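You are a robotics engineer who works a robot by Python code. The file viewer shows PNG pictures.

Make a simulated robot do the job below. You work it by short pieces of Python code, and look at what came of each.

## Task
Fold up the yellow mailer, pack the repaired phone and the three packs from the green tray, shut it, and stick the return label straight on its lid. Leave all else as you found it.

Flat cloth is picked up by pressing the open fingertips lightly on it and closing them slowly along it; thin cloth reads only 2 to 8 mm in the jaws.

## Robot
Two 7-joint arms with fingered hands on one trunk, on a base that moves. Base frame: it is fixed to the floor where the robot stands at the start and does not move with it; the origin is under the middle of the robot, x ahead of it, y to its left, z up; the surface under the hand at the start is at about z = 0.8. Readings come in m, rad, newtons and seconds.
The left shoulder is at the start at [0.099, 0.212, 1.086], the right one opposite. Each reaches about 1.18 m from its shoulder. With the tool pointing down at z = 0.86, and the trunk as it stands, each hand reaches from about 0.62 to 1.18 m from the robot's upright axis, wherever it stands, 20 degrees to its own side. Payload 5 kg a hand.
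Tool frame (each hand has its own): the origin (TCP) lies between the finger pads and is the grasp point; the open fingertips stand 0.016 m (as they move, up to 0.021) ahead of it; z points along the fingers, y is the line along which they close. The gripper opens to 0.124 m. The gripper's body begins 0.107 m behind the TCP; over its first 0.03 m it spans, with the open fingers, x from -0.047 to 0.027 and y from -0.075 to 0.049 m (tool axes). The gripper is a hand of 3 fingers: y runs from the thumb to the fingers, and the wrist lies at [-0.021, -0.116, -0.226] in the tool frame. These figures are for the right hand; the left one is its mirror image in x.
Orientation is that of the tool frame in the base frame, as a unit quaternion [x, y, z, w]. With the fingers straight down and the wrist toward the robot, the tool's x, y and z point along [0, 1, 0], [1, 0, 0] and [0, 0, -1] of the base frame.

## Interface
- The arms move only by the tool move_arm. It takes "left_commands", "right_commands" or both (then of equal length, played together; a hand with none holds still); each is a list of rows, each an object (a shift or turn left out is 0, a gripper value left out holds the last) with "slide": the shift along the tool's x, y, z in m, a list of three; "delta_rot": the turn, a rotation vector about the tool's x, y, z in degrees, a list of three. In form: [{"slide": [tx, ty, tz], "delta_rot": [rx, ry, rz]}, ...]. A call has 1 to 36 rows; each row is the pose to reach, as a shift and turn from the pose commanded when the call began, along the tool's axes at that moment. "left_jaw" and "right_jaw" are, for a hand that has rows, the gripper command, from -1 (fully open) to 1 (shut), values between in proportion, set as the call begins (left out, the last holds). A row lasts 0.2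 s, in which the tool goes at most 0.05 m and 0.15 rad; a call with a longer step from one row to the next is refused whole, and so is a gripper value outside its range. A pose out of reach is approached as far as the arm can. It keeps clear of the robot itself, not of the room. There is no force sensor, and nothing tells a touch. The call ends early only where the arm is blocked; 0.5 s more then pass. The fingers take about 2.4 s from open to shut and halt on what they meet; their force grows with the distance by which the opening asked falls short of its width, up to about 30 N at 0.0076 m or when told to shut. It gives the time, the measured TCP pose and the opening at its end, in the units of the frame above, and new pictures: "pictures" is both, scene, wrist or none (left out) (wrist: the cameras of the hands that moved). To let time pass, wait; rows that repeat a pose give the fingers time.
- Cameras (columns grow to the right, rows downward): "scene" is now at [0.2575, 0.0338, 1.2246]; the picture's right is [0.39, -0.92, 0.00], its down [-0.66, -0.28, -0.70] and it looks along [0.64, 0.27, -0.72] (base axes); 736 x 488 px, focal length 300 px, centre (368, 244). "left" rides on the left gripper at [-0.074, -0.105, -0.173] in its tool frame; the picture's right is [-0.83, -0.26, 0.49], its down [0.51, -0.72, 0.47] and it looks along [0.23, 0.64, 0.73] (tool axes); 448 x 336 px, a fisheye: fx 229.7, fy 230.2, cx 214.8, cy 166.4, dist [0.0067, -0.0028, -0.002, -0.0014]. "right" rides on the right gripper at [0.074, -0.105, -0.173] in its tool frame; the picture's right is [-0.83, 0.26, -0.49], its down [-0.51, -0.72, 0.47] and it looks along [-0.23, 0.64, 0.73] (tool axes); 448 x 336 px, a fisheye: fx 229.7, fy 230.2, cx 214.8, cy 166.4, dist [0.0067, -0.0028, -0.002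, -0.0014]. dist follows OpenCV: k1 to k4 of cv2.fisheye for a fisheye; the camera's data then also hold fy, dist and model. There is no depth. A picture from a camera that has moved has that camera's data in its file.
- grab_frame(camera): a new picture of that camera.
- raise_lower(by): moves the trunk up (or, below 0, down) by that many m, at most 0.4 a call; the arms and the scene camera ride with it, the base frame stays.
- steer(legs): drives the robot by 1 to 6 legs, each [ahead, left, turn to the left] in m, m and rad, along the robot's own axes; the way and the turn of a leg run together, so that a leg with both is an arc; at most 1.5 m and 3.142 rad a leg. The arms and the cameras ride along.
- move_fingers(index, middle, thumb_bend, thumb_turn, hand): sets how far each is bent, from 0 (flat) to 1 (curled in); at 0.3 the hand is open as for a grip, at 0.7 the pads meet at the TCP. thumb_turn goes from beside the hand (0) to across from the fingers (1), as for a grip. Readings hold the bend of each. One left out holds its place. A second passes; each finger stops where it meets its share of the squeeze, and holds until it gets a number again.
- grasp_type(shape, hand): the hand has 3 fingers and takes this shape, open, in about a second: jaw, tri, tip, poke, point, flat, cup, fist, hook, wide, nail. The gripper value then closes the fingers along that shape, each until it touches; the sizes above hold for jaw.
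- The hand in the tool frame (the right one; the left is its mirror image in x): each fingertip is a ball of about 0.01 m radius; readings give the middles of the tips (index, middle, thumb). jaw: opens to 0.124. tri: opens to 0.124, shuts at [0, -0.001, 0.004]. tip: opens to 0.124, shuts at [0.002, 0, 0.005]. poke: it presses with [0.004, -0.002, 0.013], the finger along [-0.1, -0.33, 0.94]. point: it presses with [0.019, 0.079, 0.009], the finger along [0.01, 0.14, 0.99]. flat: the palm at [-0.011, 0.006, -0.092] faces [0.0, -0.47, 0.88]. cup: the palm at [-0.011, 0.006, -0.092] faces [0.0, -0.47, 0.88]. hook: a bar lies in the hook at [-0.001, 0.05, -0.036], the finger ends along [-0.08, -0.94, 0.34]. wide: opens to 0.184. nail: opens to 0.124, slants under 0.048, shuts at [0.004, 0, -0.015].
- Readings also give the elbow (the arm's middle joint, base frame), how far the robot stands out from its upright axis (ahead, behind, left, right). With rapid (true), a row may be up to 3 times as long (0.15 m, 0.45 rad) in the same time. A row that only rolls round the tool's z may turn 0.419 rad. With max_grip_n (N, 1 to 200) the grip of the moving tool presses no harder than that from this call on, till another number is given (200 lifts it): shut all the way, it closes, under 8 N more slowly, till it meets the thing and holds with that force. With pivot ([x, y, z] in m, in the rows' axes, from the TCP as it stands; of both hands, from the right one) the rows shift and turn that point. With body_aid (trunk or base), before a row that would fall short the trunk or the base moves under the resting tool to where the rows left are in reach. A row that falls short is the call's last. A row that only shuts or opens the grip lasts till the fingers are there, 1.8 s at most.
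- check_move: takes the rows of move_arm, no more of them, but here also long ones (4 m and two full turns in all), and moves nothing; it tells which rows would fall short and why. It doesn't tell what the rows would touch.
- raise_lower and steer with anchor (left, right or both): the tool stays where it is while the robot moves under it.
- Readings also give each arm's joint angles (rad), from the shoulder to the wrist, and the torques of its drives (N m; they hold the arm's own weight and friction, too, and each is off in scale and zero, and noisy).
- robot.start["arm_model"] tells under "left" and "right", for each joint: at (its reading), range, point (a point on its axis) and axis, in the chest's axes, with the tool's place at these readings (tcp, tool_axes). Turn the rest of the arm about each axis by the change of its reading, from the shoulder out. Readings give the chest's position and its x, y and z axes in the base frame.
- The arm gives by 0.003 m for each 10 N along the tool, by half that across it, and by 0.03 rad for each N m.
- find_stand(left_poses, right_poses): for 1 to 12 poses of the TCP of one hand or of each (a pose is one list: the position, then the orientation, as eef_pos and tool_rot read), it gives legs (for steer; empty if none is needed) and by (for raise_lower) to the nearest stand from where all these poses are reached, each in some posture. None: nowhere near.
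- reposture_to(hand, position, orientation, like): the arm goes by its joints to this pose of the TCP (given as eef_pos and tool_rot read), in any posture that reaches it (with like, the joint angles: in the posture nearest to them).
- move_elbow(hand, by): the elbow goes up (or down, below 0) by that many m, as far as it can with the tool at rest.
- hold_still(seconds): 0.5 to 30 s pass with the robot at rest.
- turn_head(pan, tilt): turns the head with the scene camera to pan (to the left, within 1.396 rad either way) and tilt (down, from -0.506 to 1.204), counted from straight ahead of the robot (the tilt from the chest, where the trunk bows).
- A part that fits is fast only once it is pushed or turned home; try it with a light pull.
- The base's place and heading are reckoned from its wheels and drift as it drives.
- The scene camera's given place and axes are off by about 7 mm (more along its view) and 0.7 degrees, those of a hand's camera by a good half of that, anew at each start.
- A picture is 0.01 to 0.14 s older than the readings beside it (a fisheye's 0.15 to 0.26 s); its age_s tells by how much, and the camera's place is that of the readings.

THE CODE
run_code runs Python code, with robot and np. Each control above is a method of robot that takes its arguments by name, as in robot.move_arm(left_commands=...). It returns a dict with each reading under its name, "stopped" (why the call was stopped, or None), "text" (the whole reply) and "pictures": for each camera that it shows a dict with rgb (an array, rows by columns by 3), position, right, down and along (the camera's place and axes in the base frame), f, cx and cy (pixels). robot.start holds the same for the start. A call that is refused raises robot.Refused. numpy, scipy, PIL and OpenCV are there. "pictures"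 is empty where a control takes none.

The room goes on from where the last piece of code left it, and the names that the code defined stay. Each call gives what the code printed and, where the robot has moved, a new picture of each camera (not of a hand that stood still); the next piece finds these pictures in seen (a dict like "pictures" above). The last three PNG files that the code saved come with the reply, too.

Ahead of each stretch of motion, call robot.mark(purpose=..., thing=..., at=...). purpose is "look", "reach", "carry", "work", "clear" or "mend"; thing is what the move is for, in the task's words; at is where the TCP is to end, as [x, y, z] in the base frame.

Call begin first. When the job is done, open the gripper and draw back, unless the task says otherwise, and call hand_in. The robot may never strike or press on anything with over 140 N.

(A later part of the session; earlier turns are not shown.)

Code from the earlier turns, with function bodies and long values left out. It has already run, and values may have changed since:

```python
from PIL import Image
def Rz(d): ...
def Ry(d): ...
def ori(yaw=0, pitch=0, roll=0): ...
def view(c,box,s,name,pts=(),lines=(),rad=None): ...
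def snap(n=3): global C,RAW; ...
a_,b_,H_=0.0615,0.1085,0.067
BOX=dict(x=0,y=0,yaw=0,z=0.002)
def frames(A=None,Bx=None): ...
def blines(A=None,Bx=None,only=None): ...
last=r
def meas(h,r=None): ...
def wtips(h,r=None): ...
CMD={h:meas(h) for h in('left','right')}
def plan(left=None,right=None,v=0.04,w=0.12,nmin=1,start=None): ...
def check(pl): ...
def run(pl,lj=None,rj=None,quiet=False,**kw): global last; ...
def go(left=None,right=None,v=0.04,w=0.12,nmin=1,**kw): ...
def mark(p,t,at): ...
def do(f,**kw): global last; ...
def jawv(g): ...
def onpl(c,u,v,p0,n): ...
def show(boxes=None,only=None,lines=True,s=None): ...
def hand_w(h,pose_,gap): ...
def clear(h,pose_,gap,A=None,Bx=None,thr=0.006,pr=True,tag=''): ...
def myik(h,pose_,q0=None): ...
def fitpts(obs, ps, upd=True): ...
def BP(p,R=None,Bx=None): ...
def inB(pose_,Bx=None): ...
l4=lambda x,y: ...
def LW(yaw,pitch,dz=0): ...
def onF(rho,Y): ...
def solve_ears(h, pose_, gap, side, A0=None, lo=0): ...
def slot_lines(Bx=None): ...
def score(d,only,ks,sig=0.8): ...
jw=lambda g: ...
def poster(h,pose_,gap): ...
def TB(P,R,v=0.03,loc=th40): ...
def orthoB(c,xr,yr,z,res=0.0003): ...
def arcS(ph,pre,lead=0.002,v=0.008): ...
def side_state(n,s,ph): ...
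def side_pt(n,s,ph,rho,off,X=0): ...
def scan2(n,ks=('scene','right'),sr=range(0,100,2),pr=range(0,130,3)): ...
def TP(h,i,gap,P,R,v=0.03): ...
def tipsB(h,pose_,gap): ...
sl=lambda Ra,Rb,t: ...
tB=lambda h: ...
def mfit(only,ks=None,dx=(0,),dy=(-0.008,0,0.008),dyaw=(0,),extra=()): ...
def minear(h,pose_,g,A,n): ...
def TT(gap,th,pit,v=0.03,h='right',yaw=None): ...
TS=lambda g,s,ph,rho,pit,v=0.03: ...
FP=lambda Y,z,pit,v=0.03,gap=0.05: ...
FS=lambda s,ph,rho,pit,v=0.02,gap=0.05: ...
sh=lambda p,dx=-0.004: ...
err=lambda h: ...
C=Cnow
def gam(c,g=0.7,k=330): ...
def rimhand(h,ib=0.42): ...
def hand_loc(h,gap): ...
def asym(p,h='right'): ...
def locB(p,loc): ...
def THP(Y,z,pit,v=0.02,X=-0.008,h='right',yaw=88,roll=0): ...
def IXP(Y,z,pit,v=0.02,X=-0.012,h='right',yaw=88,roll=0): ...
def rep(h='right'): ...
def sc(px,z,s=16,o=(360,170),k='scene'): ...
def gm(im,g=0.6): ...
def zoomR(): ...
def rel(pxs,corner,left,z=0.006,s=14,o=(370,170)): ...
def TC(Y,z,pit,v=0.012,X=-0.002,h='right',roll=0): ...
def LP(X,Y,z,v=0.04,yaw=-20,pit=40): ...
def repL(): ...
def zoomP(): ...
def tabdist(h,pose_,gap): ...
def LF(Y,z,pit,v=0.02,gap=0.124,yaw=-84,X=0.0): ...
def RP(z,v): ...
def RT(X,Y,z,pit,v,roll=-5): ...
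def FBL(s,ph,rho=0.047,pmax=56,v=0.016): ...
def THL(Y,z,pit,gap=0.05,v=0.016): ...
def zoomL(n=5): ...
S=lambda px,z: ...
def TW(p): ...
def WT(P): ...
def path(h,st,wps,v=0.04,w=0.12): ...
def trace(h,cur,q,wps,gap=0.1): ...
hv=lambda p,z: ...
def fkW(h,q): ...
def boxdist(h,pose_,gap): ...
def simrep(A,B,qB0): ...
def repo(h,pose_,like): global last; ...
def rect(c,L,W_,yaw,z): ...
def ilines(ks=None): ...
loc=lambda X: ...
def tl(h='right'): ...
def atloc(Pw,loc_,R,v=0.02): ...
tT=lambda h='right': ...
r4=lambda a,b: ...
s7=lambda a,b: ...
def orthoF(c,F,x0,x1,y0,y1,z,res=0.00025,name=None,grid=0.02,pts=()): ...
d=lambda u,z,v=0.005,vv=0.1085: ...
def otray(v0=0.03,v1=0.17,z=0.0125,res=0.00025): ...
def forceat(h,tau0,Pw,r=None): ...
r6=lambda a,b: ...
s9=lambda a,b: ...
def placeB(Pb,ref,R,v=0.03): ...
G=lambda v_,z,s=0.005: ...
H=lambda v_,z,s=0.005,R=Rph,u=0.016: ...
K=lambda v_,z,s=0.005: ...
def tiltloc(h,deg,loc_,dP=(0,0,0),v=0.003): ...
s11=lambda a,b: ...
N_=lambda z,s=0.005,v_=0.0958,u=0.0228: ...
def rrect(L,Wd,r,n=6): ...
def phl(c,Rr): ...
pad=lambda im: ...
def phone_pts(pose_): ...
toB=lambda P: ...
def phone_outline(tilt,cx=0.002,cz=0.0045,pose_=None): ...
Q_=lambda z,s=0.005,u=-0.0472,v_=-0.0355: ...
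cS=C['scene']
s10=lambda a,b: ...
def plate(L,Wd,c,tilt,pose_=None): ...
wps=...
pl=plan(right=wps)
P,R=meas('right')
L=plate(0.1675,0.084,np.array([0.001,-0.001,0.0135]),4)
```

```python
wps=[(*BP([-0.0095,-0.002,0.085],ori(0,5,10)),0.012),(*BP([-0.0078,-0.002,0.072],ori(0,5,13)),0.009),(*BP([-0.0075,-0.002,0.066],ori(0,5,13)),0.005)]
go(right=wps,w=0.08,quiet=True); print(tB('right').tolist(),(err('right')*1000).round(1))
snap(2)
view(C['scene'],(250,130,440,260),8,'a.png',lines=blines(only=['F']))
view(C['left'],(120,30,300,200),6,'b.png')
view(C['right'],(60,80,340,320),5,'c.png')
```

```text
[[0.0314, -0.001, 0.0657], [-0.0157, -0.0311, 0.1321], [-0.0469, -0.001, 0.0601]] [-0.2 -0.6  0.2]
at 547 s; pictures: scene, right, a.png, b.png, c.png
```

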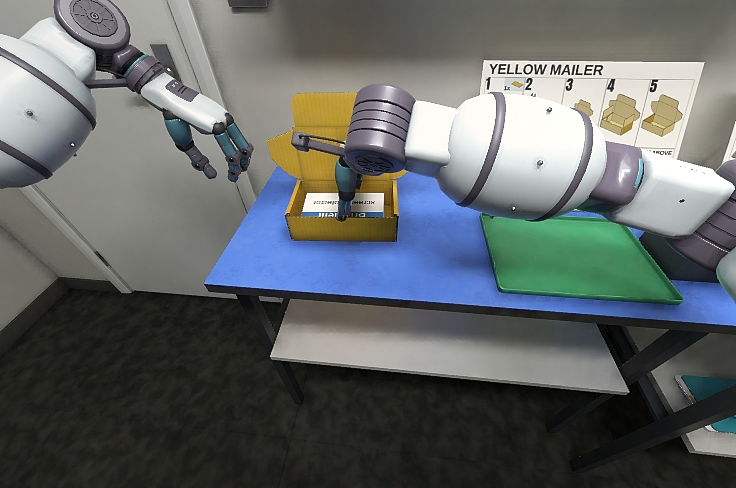

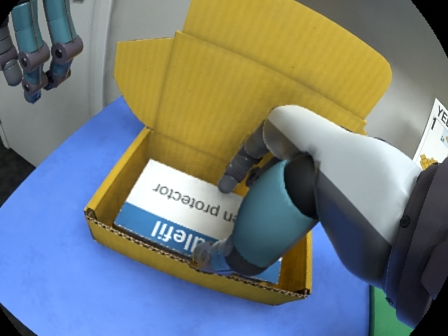

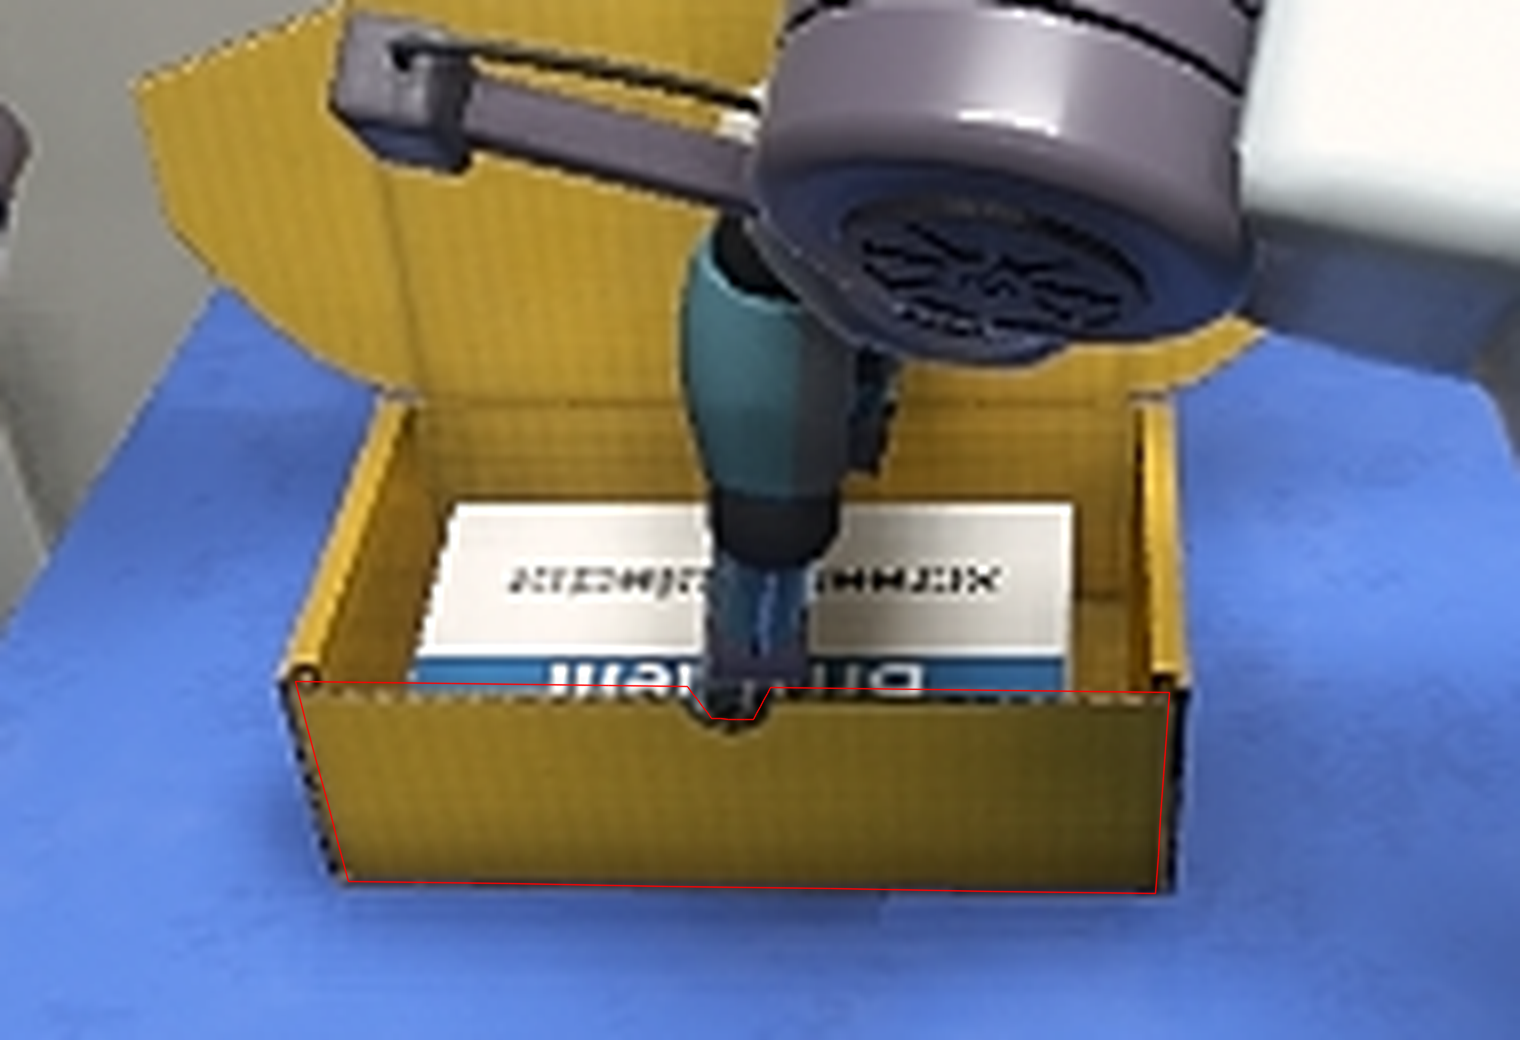

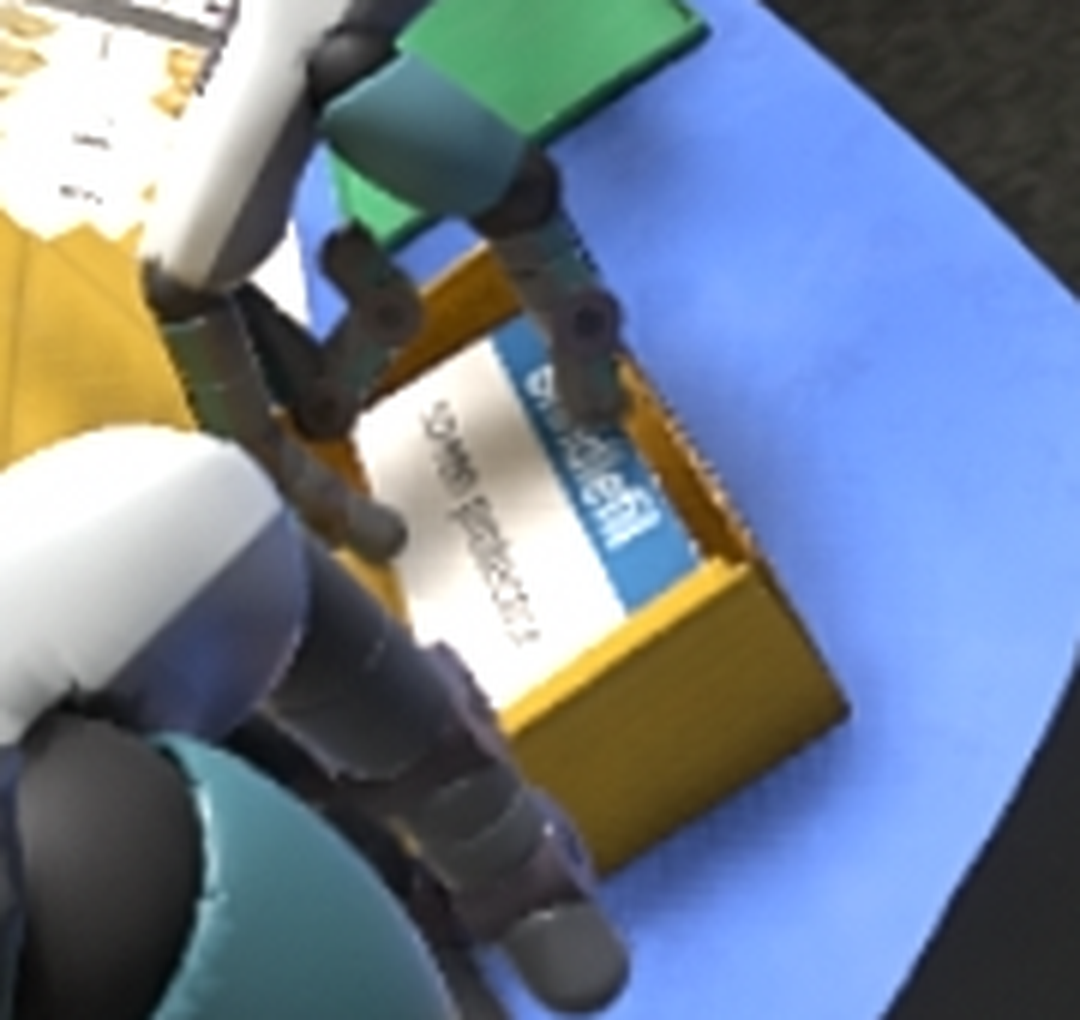

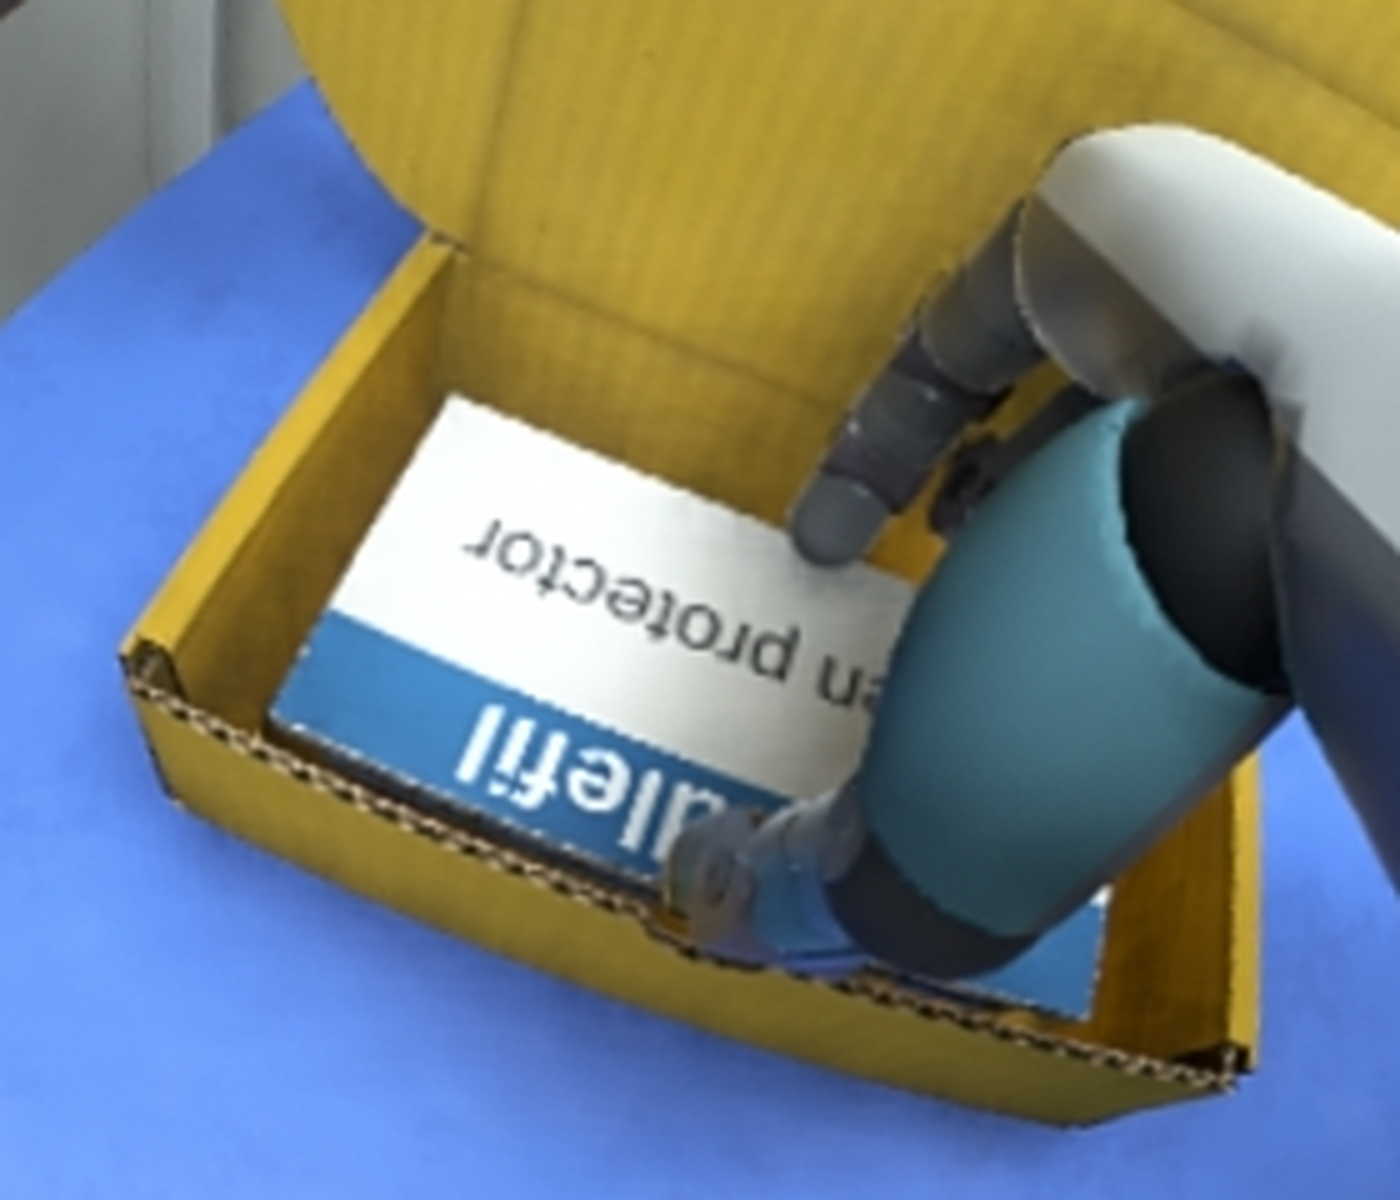

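```python
mark('clear','screen protector pack',BP([-0.02,-0.005,0.11])[0])
do('move_fingers',index=0.478,hand='right'); print(tB('right').tolist(),tl().tolist(),last['right_bend'],(err('right')*1000).round(1))
snap(3)
view(C['scene'],(250,130,440,260),8,'a.png',lines=blines(only=['F']))
view(C['left'],(120,30,300,200),6,'b.png')
view(C['right'],(60,80,340,320),5,'c.png')
```

```text
[[0.0372, 0.0052, 0.0665], [-0.0158, -0.0313, 0.132], [-0.0482, -0.0014, 0.0597]] [[0.0069, 0.0449, 0.0052], [-0.0129, -0.0023, -0.0711], [0.0007, -0.0408, 0.0031]] [0.47, 1.0, 0.51, 1.0] [-0.4 -0.7  0.1]
at 549 s; pictures: scene, a.png, b.png, c.png
```

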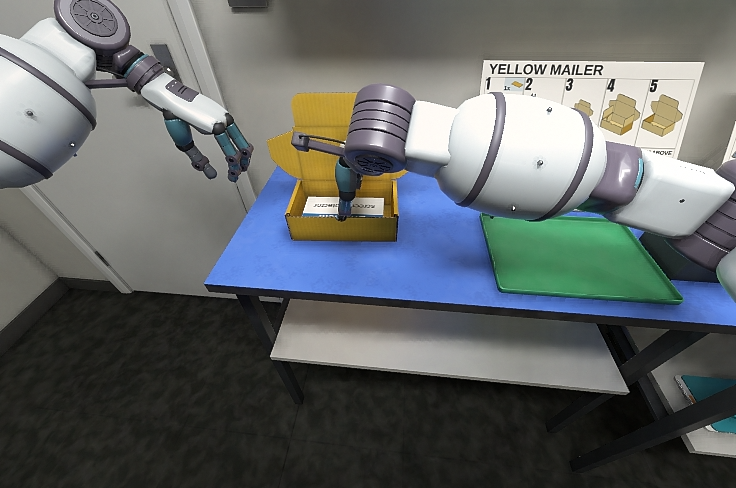

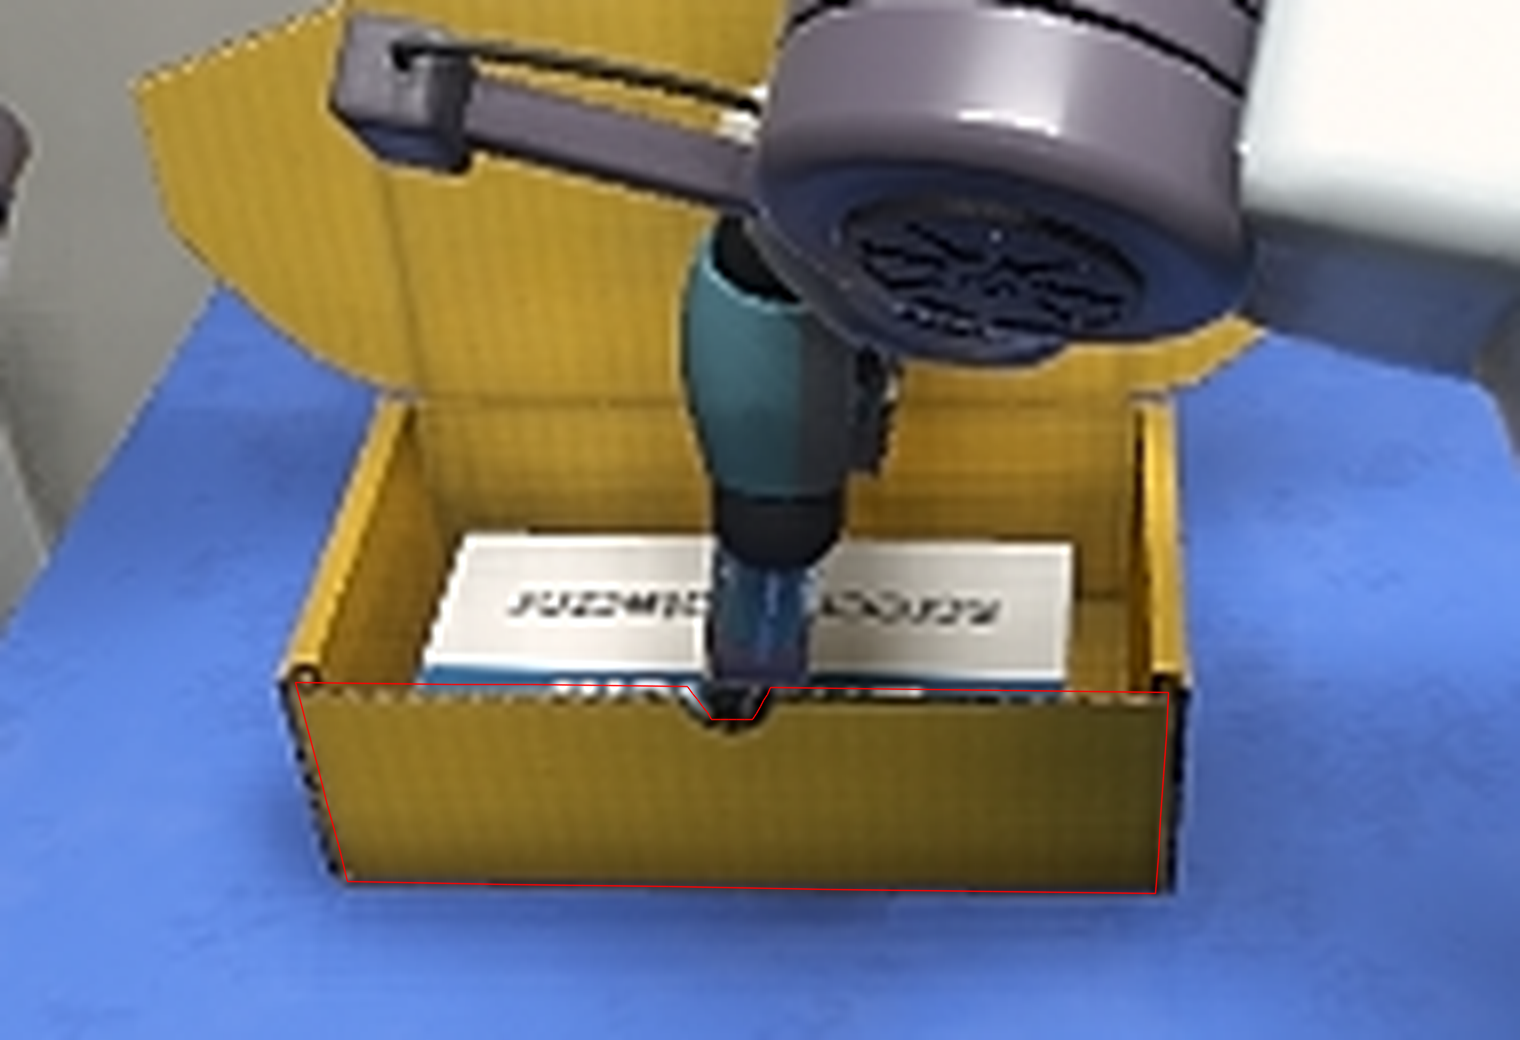

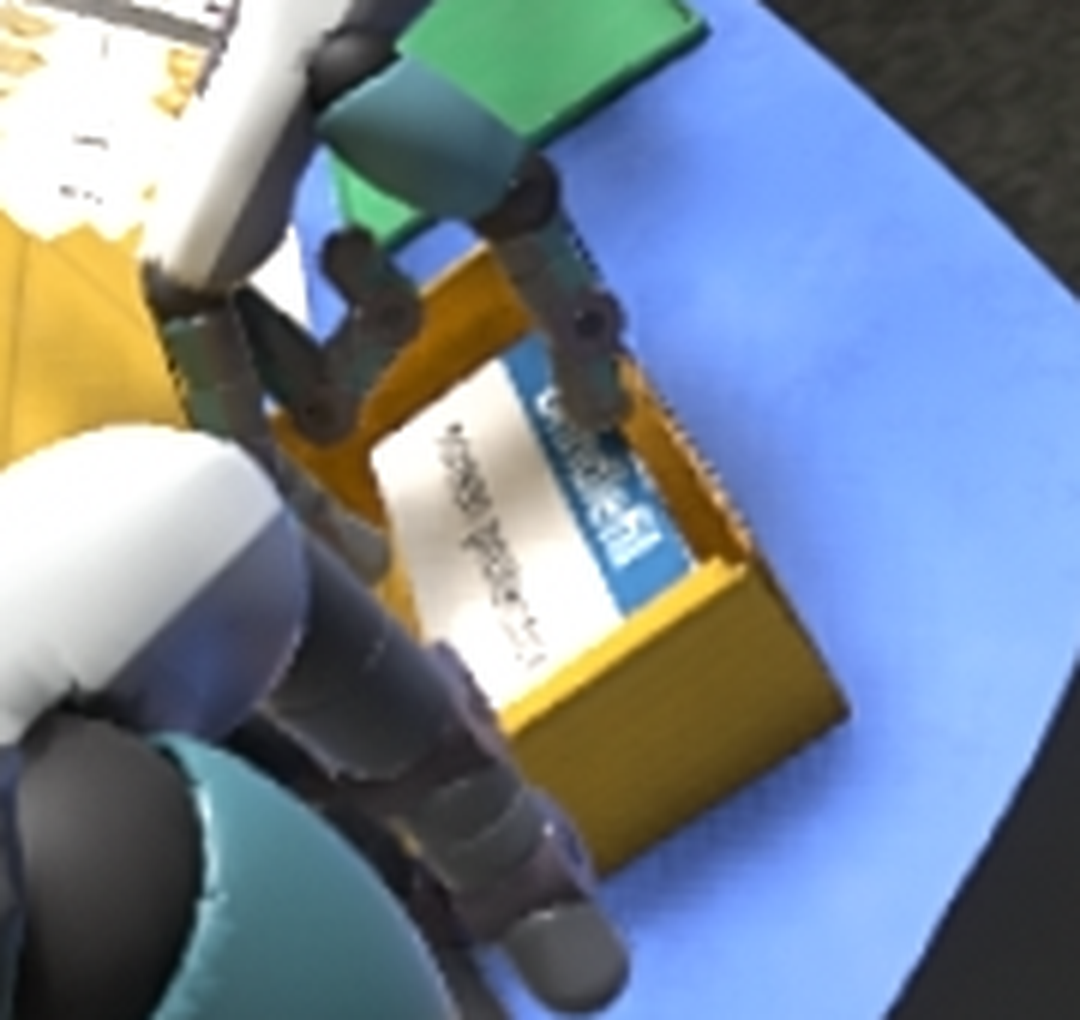

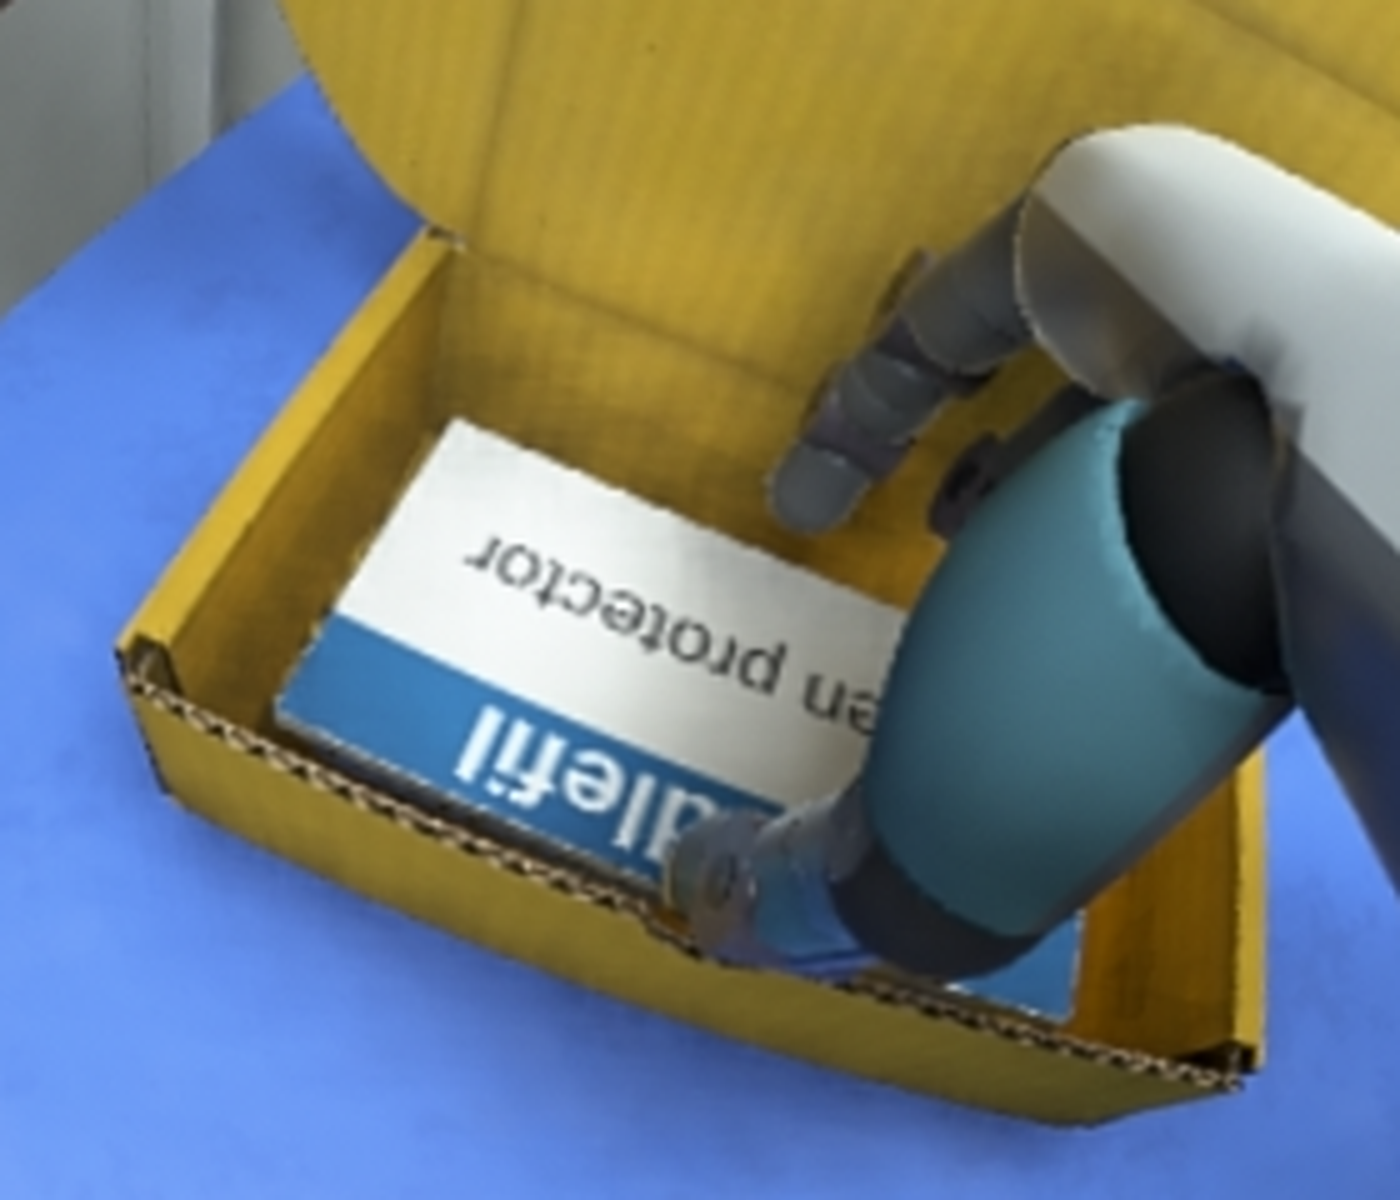

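```python
snap(4)
print(mfit(['F','B','lid','tuck','wL','wR','sL','sR','rL','rR'],None,dy=(0,),dyaw=(0,),extra=['lid']))
FB=(Rz(BOX['yaw']),np.array([BOX['x'],BOX['y'],0]))
a=orthoF(C['right'],FB,-0.075,0.075,-0.115,0.115,0.043,0.00025,grid=0.01); b=orthoF(C['scene'],FB,-0.075,0.075,-0.115,0.115,0.043,0.00025,grid=0.01)
Image.fromarray(gm(np.vstack([a,b]),0.8)).save('a.png')
print(a_,b_,H_)
T=frames(); 
for k,pt_ in (('lid',(0.128,0)),('tuck',(0.2465,0)),('tuck',(0.306,0)),('wL',(0.221,0.155)),('F',(-0.128,0.05)),('rL',(0,0.176)),('rL',(0,0.183))):
    print(k,pt_,toB((T[k]@[*pt_,0,1])[:3]))
```

```text
[(985.6, {'x': 0.0292, 'y': -0.0001, 'yaw': -6.6656, 'lid': -0.297})]
0.0615 0.1085 0.067
lid (0.128, 0) [0.0621 0.     0.0695]
tuck (0.2465, 0) [ 0.0637 -0.      0.188 ]
tuck (0.306, 0) [0.0625 0.     0.2475]
wL (0.221, 0.155) [0.0634 0.155  0.1625]
F (-0.128, 0.05) [-0.0615  0.05    0.0695]
rL (0, 0.176) [-0.      0.1085  0.0705]
rL (0, 0.183) [-0.      0.1016  0.0715]
at 549 s; pictures: a.png
```

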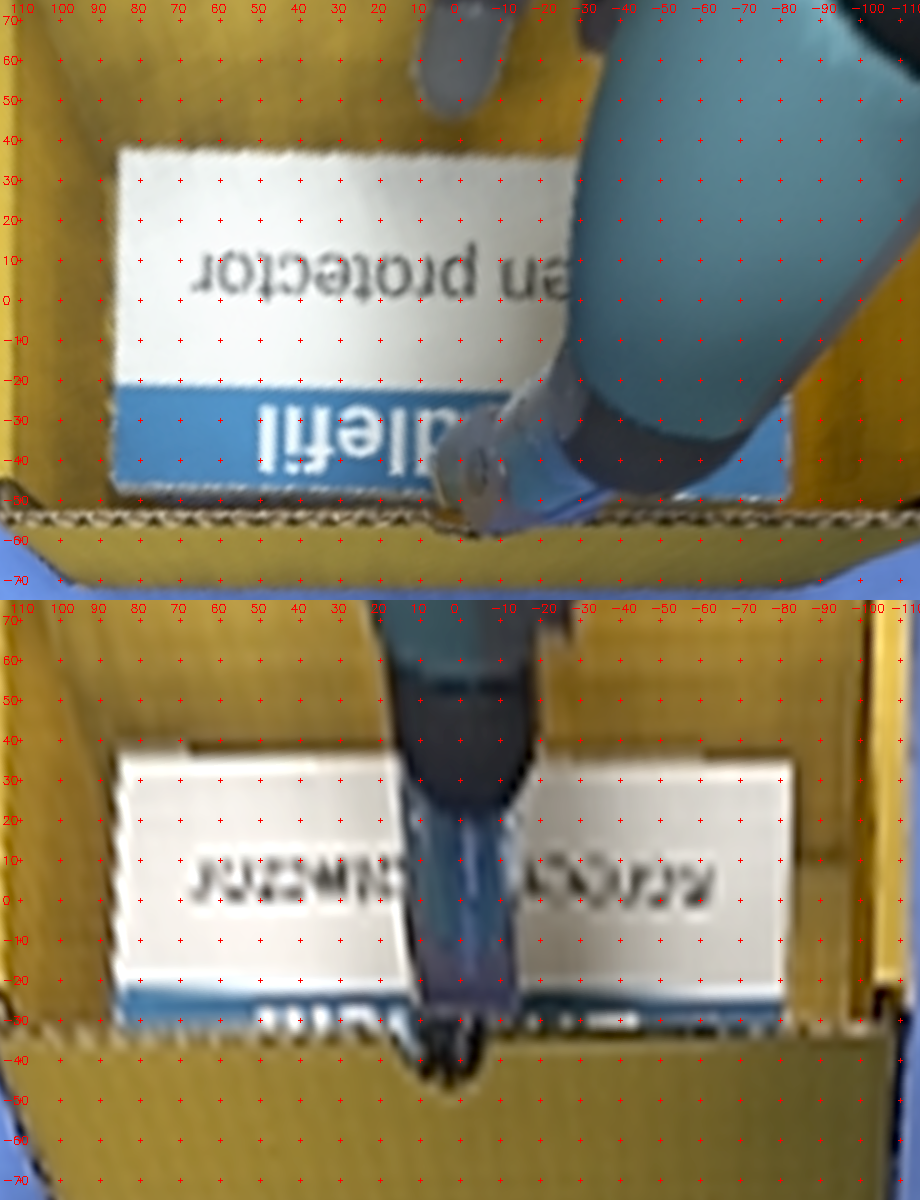

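```python
H0=np.array([0.062,0,0.0695]); LL=0.1185
sd=lambda a:np.array([-np.sin(np.radians(a)),0,np.cos(np.radians(a))])   # along a panel leaning forward by a
nd=lambda a:np.array([np.cos(np.radians(a)),0,np.sin(np.radians(a))])    # its outer normal
def tuckpt(lam,tau,s,n,y): return H0+LL*sd(lam)+s*sd(lam+tau)+n*nd(lam+tau)+[0,y,0]
RT=45; YT=-0.048
def pinch(lam,tau,pit,v=0.02,back=0,s=0.046):
    R_=ori(0,pit,RT); return placeB(tuckpt(lam,tau,s,0.0015,YT),np.array([0,0,0.004+back]),R_,v)
cur=CMD['right']; q=None
pre=pinch(0,0,6,back=0.045)
wps=[(*BP([-0.012,-0.004,0.092],ori(0,5,14)),0.014),(*BP([-0.03,-0.03,0.15],ori(0,6,25)),0.035),(*BP([-0.025,-0.085,0.245],ori(0,6,40)),0.04),(*BP([0.02,-0.095,0.278],ori(0,6,45)),0.03),(pre[0]+[0,-0.006,0.006],pre[1],0.025)]
def rep(h,wps,gap,A=None,cur=None,q=None):
    cur=cur or CMD[h]
    for i,p in enumerate(wps):
        worst=0; bd=(1,''); pc=1; top=0
        for x in path(h,cur,[p],v=0.015,w=0.1):
            q,e,el=myik(h,x,q); worst=max(worst,e); pc=min(pc,poster(h,x,gap)[1])
            if A is None: bd=min(bd,boxdist(h,x,gap))
            Pp,Rr,Nn=hand_w(h,x,gap); top=max(top,(Pp[:,2]+Rr).max()); low=(Pp[:,2]-Rr).min()
        print(inB(p[:2])[0].round(3),q.round(2),worst,el,'poster',pc,bd if A is None else clear(h,p[:2],gap,A[i],pr=False,thr=0.005),'top %.3f low %.3f'%(top,low)); cur=p[:2]
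    return cur,q
cur,q=rep('right',wps,0.07)
print(boxdist('right',cur,0.124))
seq=[(0,0,6),(2,12,14),(4,28,30),(4,45,46),(4,62,61),(4,80,74),(4,95,78),(4,106,80)]
cur,q=rep('right',[pinch(*s) for s in seq],0.003,A=[{'lid':s[0],'tuck':s[1]} for s in seq],cur=cur,q=q)
```

```text
[-0.012 -0.004  0.092] [ 1.98  0.65 -1.3   2.03  0.77 -1.46  1.51] 0.0002 [-0.25 -0.48  0.21] poster 0.247 (-0.002, 'F-th3') top 0.340 low 0.073
[-0.03 -0.03  0.15] [ 1.96  0.78 -1.18  2.13  0.84 -1.34  1.56] 0 [-0.29 -0.53  0.21] poster 0.237 (0.011, 'lid-md2') top 0.378 low 0.130
[-0.025 -0.085  0.245] [ 1.94  0.96 -1.01  2.14  1.06 -1.12  1.52] 0.0001 [-0.35 -0.59  0.23] poster 0.214 (0.018, 'tuck-md2') top 0.442 low 0.226
[ 0.02  -0.095  0.278] [ 1.95  0.95 -0.98  2.02  1.14 -1.03  1.43] 0 [-0.35 -0.59  0.23] poster 0.189 (0.015, 'tuck-md3') top 0.469 low 0.259
[ 0.061 -0.089  0.274] [ 1.96  0.89 -0.99  1.91  1.15 -1.01  1.37] 0 [-0.33 -0.57  0.23] poster 0.166 (0.024, 'tuck-md3') top 0.467 low 0.255
(0.063, 'tuck-md3')
[ 0.063 -0.051  0.237] [ 1.92  0.83 -1.03  1.91  1.05 -0.98  1.43] 0 [-0.31 -0.55  0.21] poster 0.17 ['ix3-tuck(out) -1'] top 0.453 low 0.214
[ 0.048 -0.051  0.236] [ 1.87  0.87 -1.03  2.    0.88 -0.92  1.49] 0.0001 [-0.32 -0.56  0.2 ] poster 0.186 ['ix3-tuck(out) -1'] top 0.417 low 0.215
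[ 0.029 -0.051  0.23 ] [ 1.74  0.9  -0.99  2.13  0.49 -0.81  1.57] 0.0001 [-0.35 -0.57  0.16] poster 0.2 ['md3-tuck(out) -1'] top 0.390 low 0.210
[ 0.018 -0.051  0.221] [ 1.56  0.9  -0.92  2.18  0.07 -0.69  1.64] 0.0001 [-0.37 -0.57  0.11] poster 0.219 ['md3-tuck(out) -1'] top 0.333 low 0.193
[ 0.01  -0.051  0.209] [ 1.33  0.83 -0.79  2.17 -0.36 -0.53  1.7 ] 0.0002 [-0.4  -0.55  0.05] poster 0.224 ['md3-tuck(out) -1'] top 0.303 low 0.133
[ 0.005 -0.051  0.195] [ 1.1   0.68 -0.59  2.11 -0.76 -0.3   1.75] 0.0001 [-0.44 -0.5  -0.04] poster 0.205 ['md3-tuck(out) -2'] top 0.281 low 0.078
[ 0.005 -0.051  0.183] [ 1.01  0.58 -0.48  2.08 -0.92 -0.16  1.77] 0.0002 [-0.47 -0.47 -0.08] poster 0.191 ['md3-tuck(out) -4'] top 0.253 low 0.054
[ 0.007 -0.051  0.174] [ 0.95  0.49 -0.4   2.05 -0.99 -0.06  1.76] 0.0001 [-0.48 -0.43 -0.11] poster 0.18 ['md3-tuck(out) -6'] top 0.243 low 0.040
at 549 s; pictures: none, as the robot has not moved
```

```python
RT=48; YT=-0.045
w1=[(*BP([-0.011,-0.004,0.090],ori(0,5,14)),0.013),(*BP([-0.03,-0.02,0.125],ori(0,7,20)),0.03),(*BP([-0.046,-0.05,0.175],ori(0,9,30)),0.03)]
cur,q=rep('right',w1,0.07); print(boxdist('right',cur,0.124))
g=pinch(0,0,12,v=0.015)
w2=[(*BP([-0.02,-0.095,0.25],ori(0,12,44)),0.04),(*BP([0.025,-0.105,0.272],ori(0,12,48)),0.03),(*BP([0.056,-0.09,0.266],ori(0,12,48)),0.025),g]
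cur,q=rep('right',w2,0.05,cur=cur,q=q)
mark('clear','screen protector pack',w1[-1][0])
go(right=w1,quiet=True)
mark('reach','tuck flap of the mailer',g[0])
do('grasp_type',shape='jaw',hand='right')
pl=plan(right=w2); check(pl)
```

```text
[-0.011 -0.004  0.09 ] [ 1.98  0.65 -1.3   2.02  0.76 -1.46  1.51] 0.0002 [-0.25 -0.48  0.21] poster 0.246 (-0.003, 'F-th3') top 0.338 low 0.071
[-0.03  -0.02   0.125] [ 1.97  0.73 -1.24  2.12  0.78 -1.4   1.55] 0 [-0.27 -0.51  0.21] poster 0.243 (0.011, 'lid-md2') top 0.360 low 0.104
[-0.046 -0.05   0.175] [ 1.94  0.87 -1.14  2.21  0.83 -1.26  1.59] 0 [-0.32 -0.56  0.22] poster 0.234 (0.027, 'lid-md2') top 0.385 low 0.153
(0.029, 'lid-md3')
[-0.02  -0.095  0.25 ] [ 1.89  1.02 -1.01  2.17  0.96 -0.97  1.54] 0.0001 [-0.37 -0.61  0.22] poster 0.21 (0.031, 'tuck-md2') top 0.428 low 0.228
[ 0.025 -0.105  0.272] [ 1.9   1.   -0.99  2.05  1.06 -0.87  1.45] 0.0001 [-0.37 -0.6   0.22] poster 0.18 (0.023, 'tuck-md3') top 0.444 low 0.250
[ 0.056 -0.09   0.266] [ 1.91  0.94 -1.01  1.97  1.05 -0.86  1.41] 0 [-0.35 -0.59  0.22] poster 0.166 (0.019, 'tuck-md3') top 0.441 low 0.244
[ 0.063 -0.048  0.237] [ 1.88  0.86 -1.04  1.95  0.93 -0.86  1.47] 0 [-0.32 -0.56  0.2 ] poster 0.169 (0.021, 'tuck-ix3') top 0.431 low 0.215
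every row is in reach
right fingertips at the last pose, as now bent (base frame): [[0.809, 0.544, 1.054], [0.814, 0.528, 1.036], [0.681, 0.496, 1.021]]
at 551 s; pictures: scene, right
```

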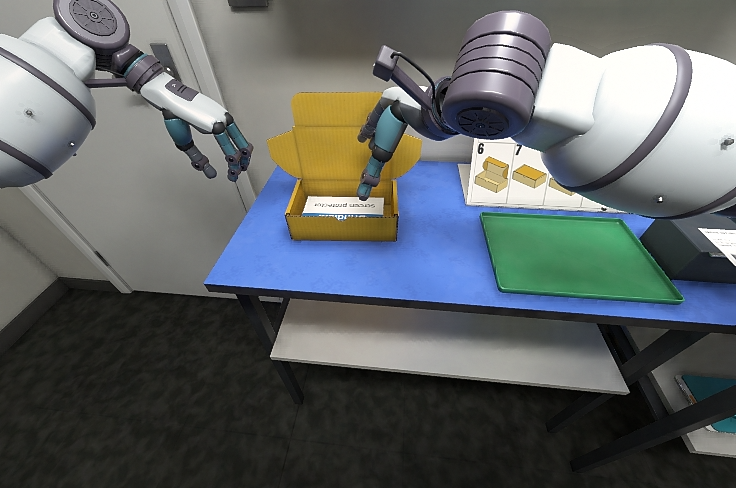

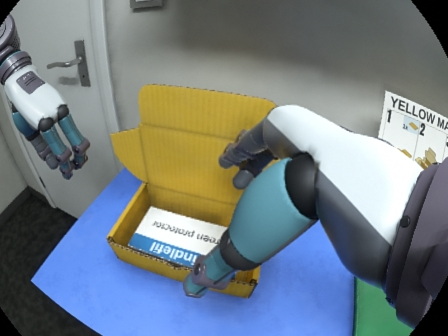

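```python
w2=[(*BP([-0.035,-0.10,0.245],ori(0,12,43)),0.035),(*BP([0.01,-0.115,0.277],ori(0,12,48)),0.028),(*BP([0.055,-0.095,0.270],ori(0,12,48)),0.022),g]
pl=plan(right=w2)
cl=[]
for i,p in enumerate(pl['right']):
    t=0.2*(i+1)+0.27; 
    cl.append(min(boxdist('right',p,max(0.026,0.124-0.052*t)),boxdist('right',p,max(0.026,0.124-0.052*(t-0.4)))))
print(cl)
if min(cl)[0]>0.006:
    run(pl,rj=jawv(0.026)); print(tB('right').tolist())
    snap(3); show(boxes={'scene':(250,50,480,250),'left':(40,0,280,200)},only=['lid','tuck'])
```

```text
[(0.026, 'tuck-md3'), (0.026, 'tuck-md3'), (0.028, 'tuck-md3'), (0.029, 'tuck-md3'), (0.032, 'tuck-md3'), (0.023, 'tuck-md3'), (0.022, 'tuck-md3'), (0.011, 'tuck-md3'), (0.01, 'tuck-md3'), (0.009, 'tuck-ix3'), (0.01, 'tuck-ix3')]
right tcp [ 0.087  -0.0544  0.2363] err mm [ 0.8  0.6 -0.3] rot err deg [-0.1 -0.1  0.1] gap 0.027 bend [0.62, 0.61, 0.62, 1.0]
   tips [[0.1084, -0.048, 0.2437], [0.1123, -0.0641, 0.226], [0.0646, -0.0494, 0.2297]] q [ 1.87  0.86 -1.03  1.95  0.93 -0.87  1.47] tau [38.63, 7.39, 18.57, 1.99, -0.6, 1.61, -0.12] elbow [-0.32 -0.56  0.2 ]
[[0.0843, -0.0384, 0.2437], [0.09, -0.054, 0.226], [0.0409, -0.0449, 0.2297]]
at 554 s; pictures: scene, right, a.png, b.png, c.png
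```

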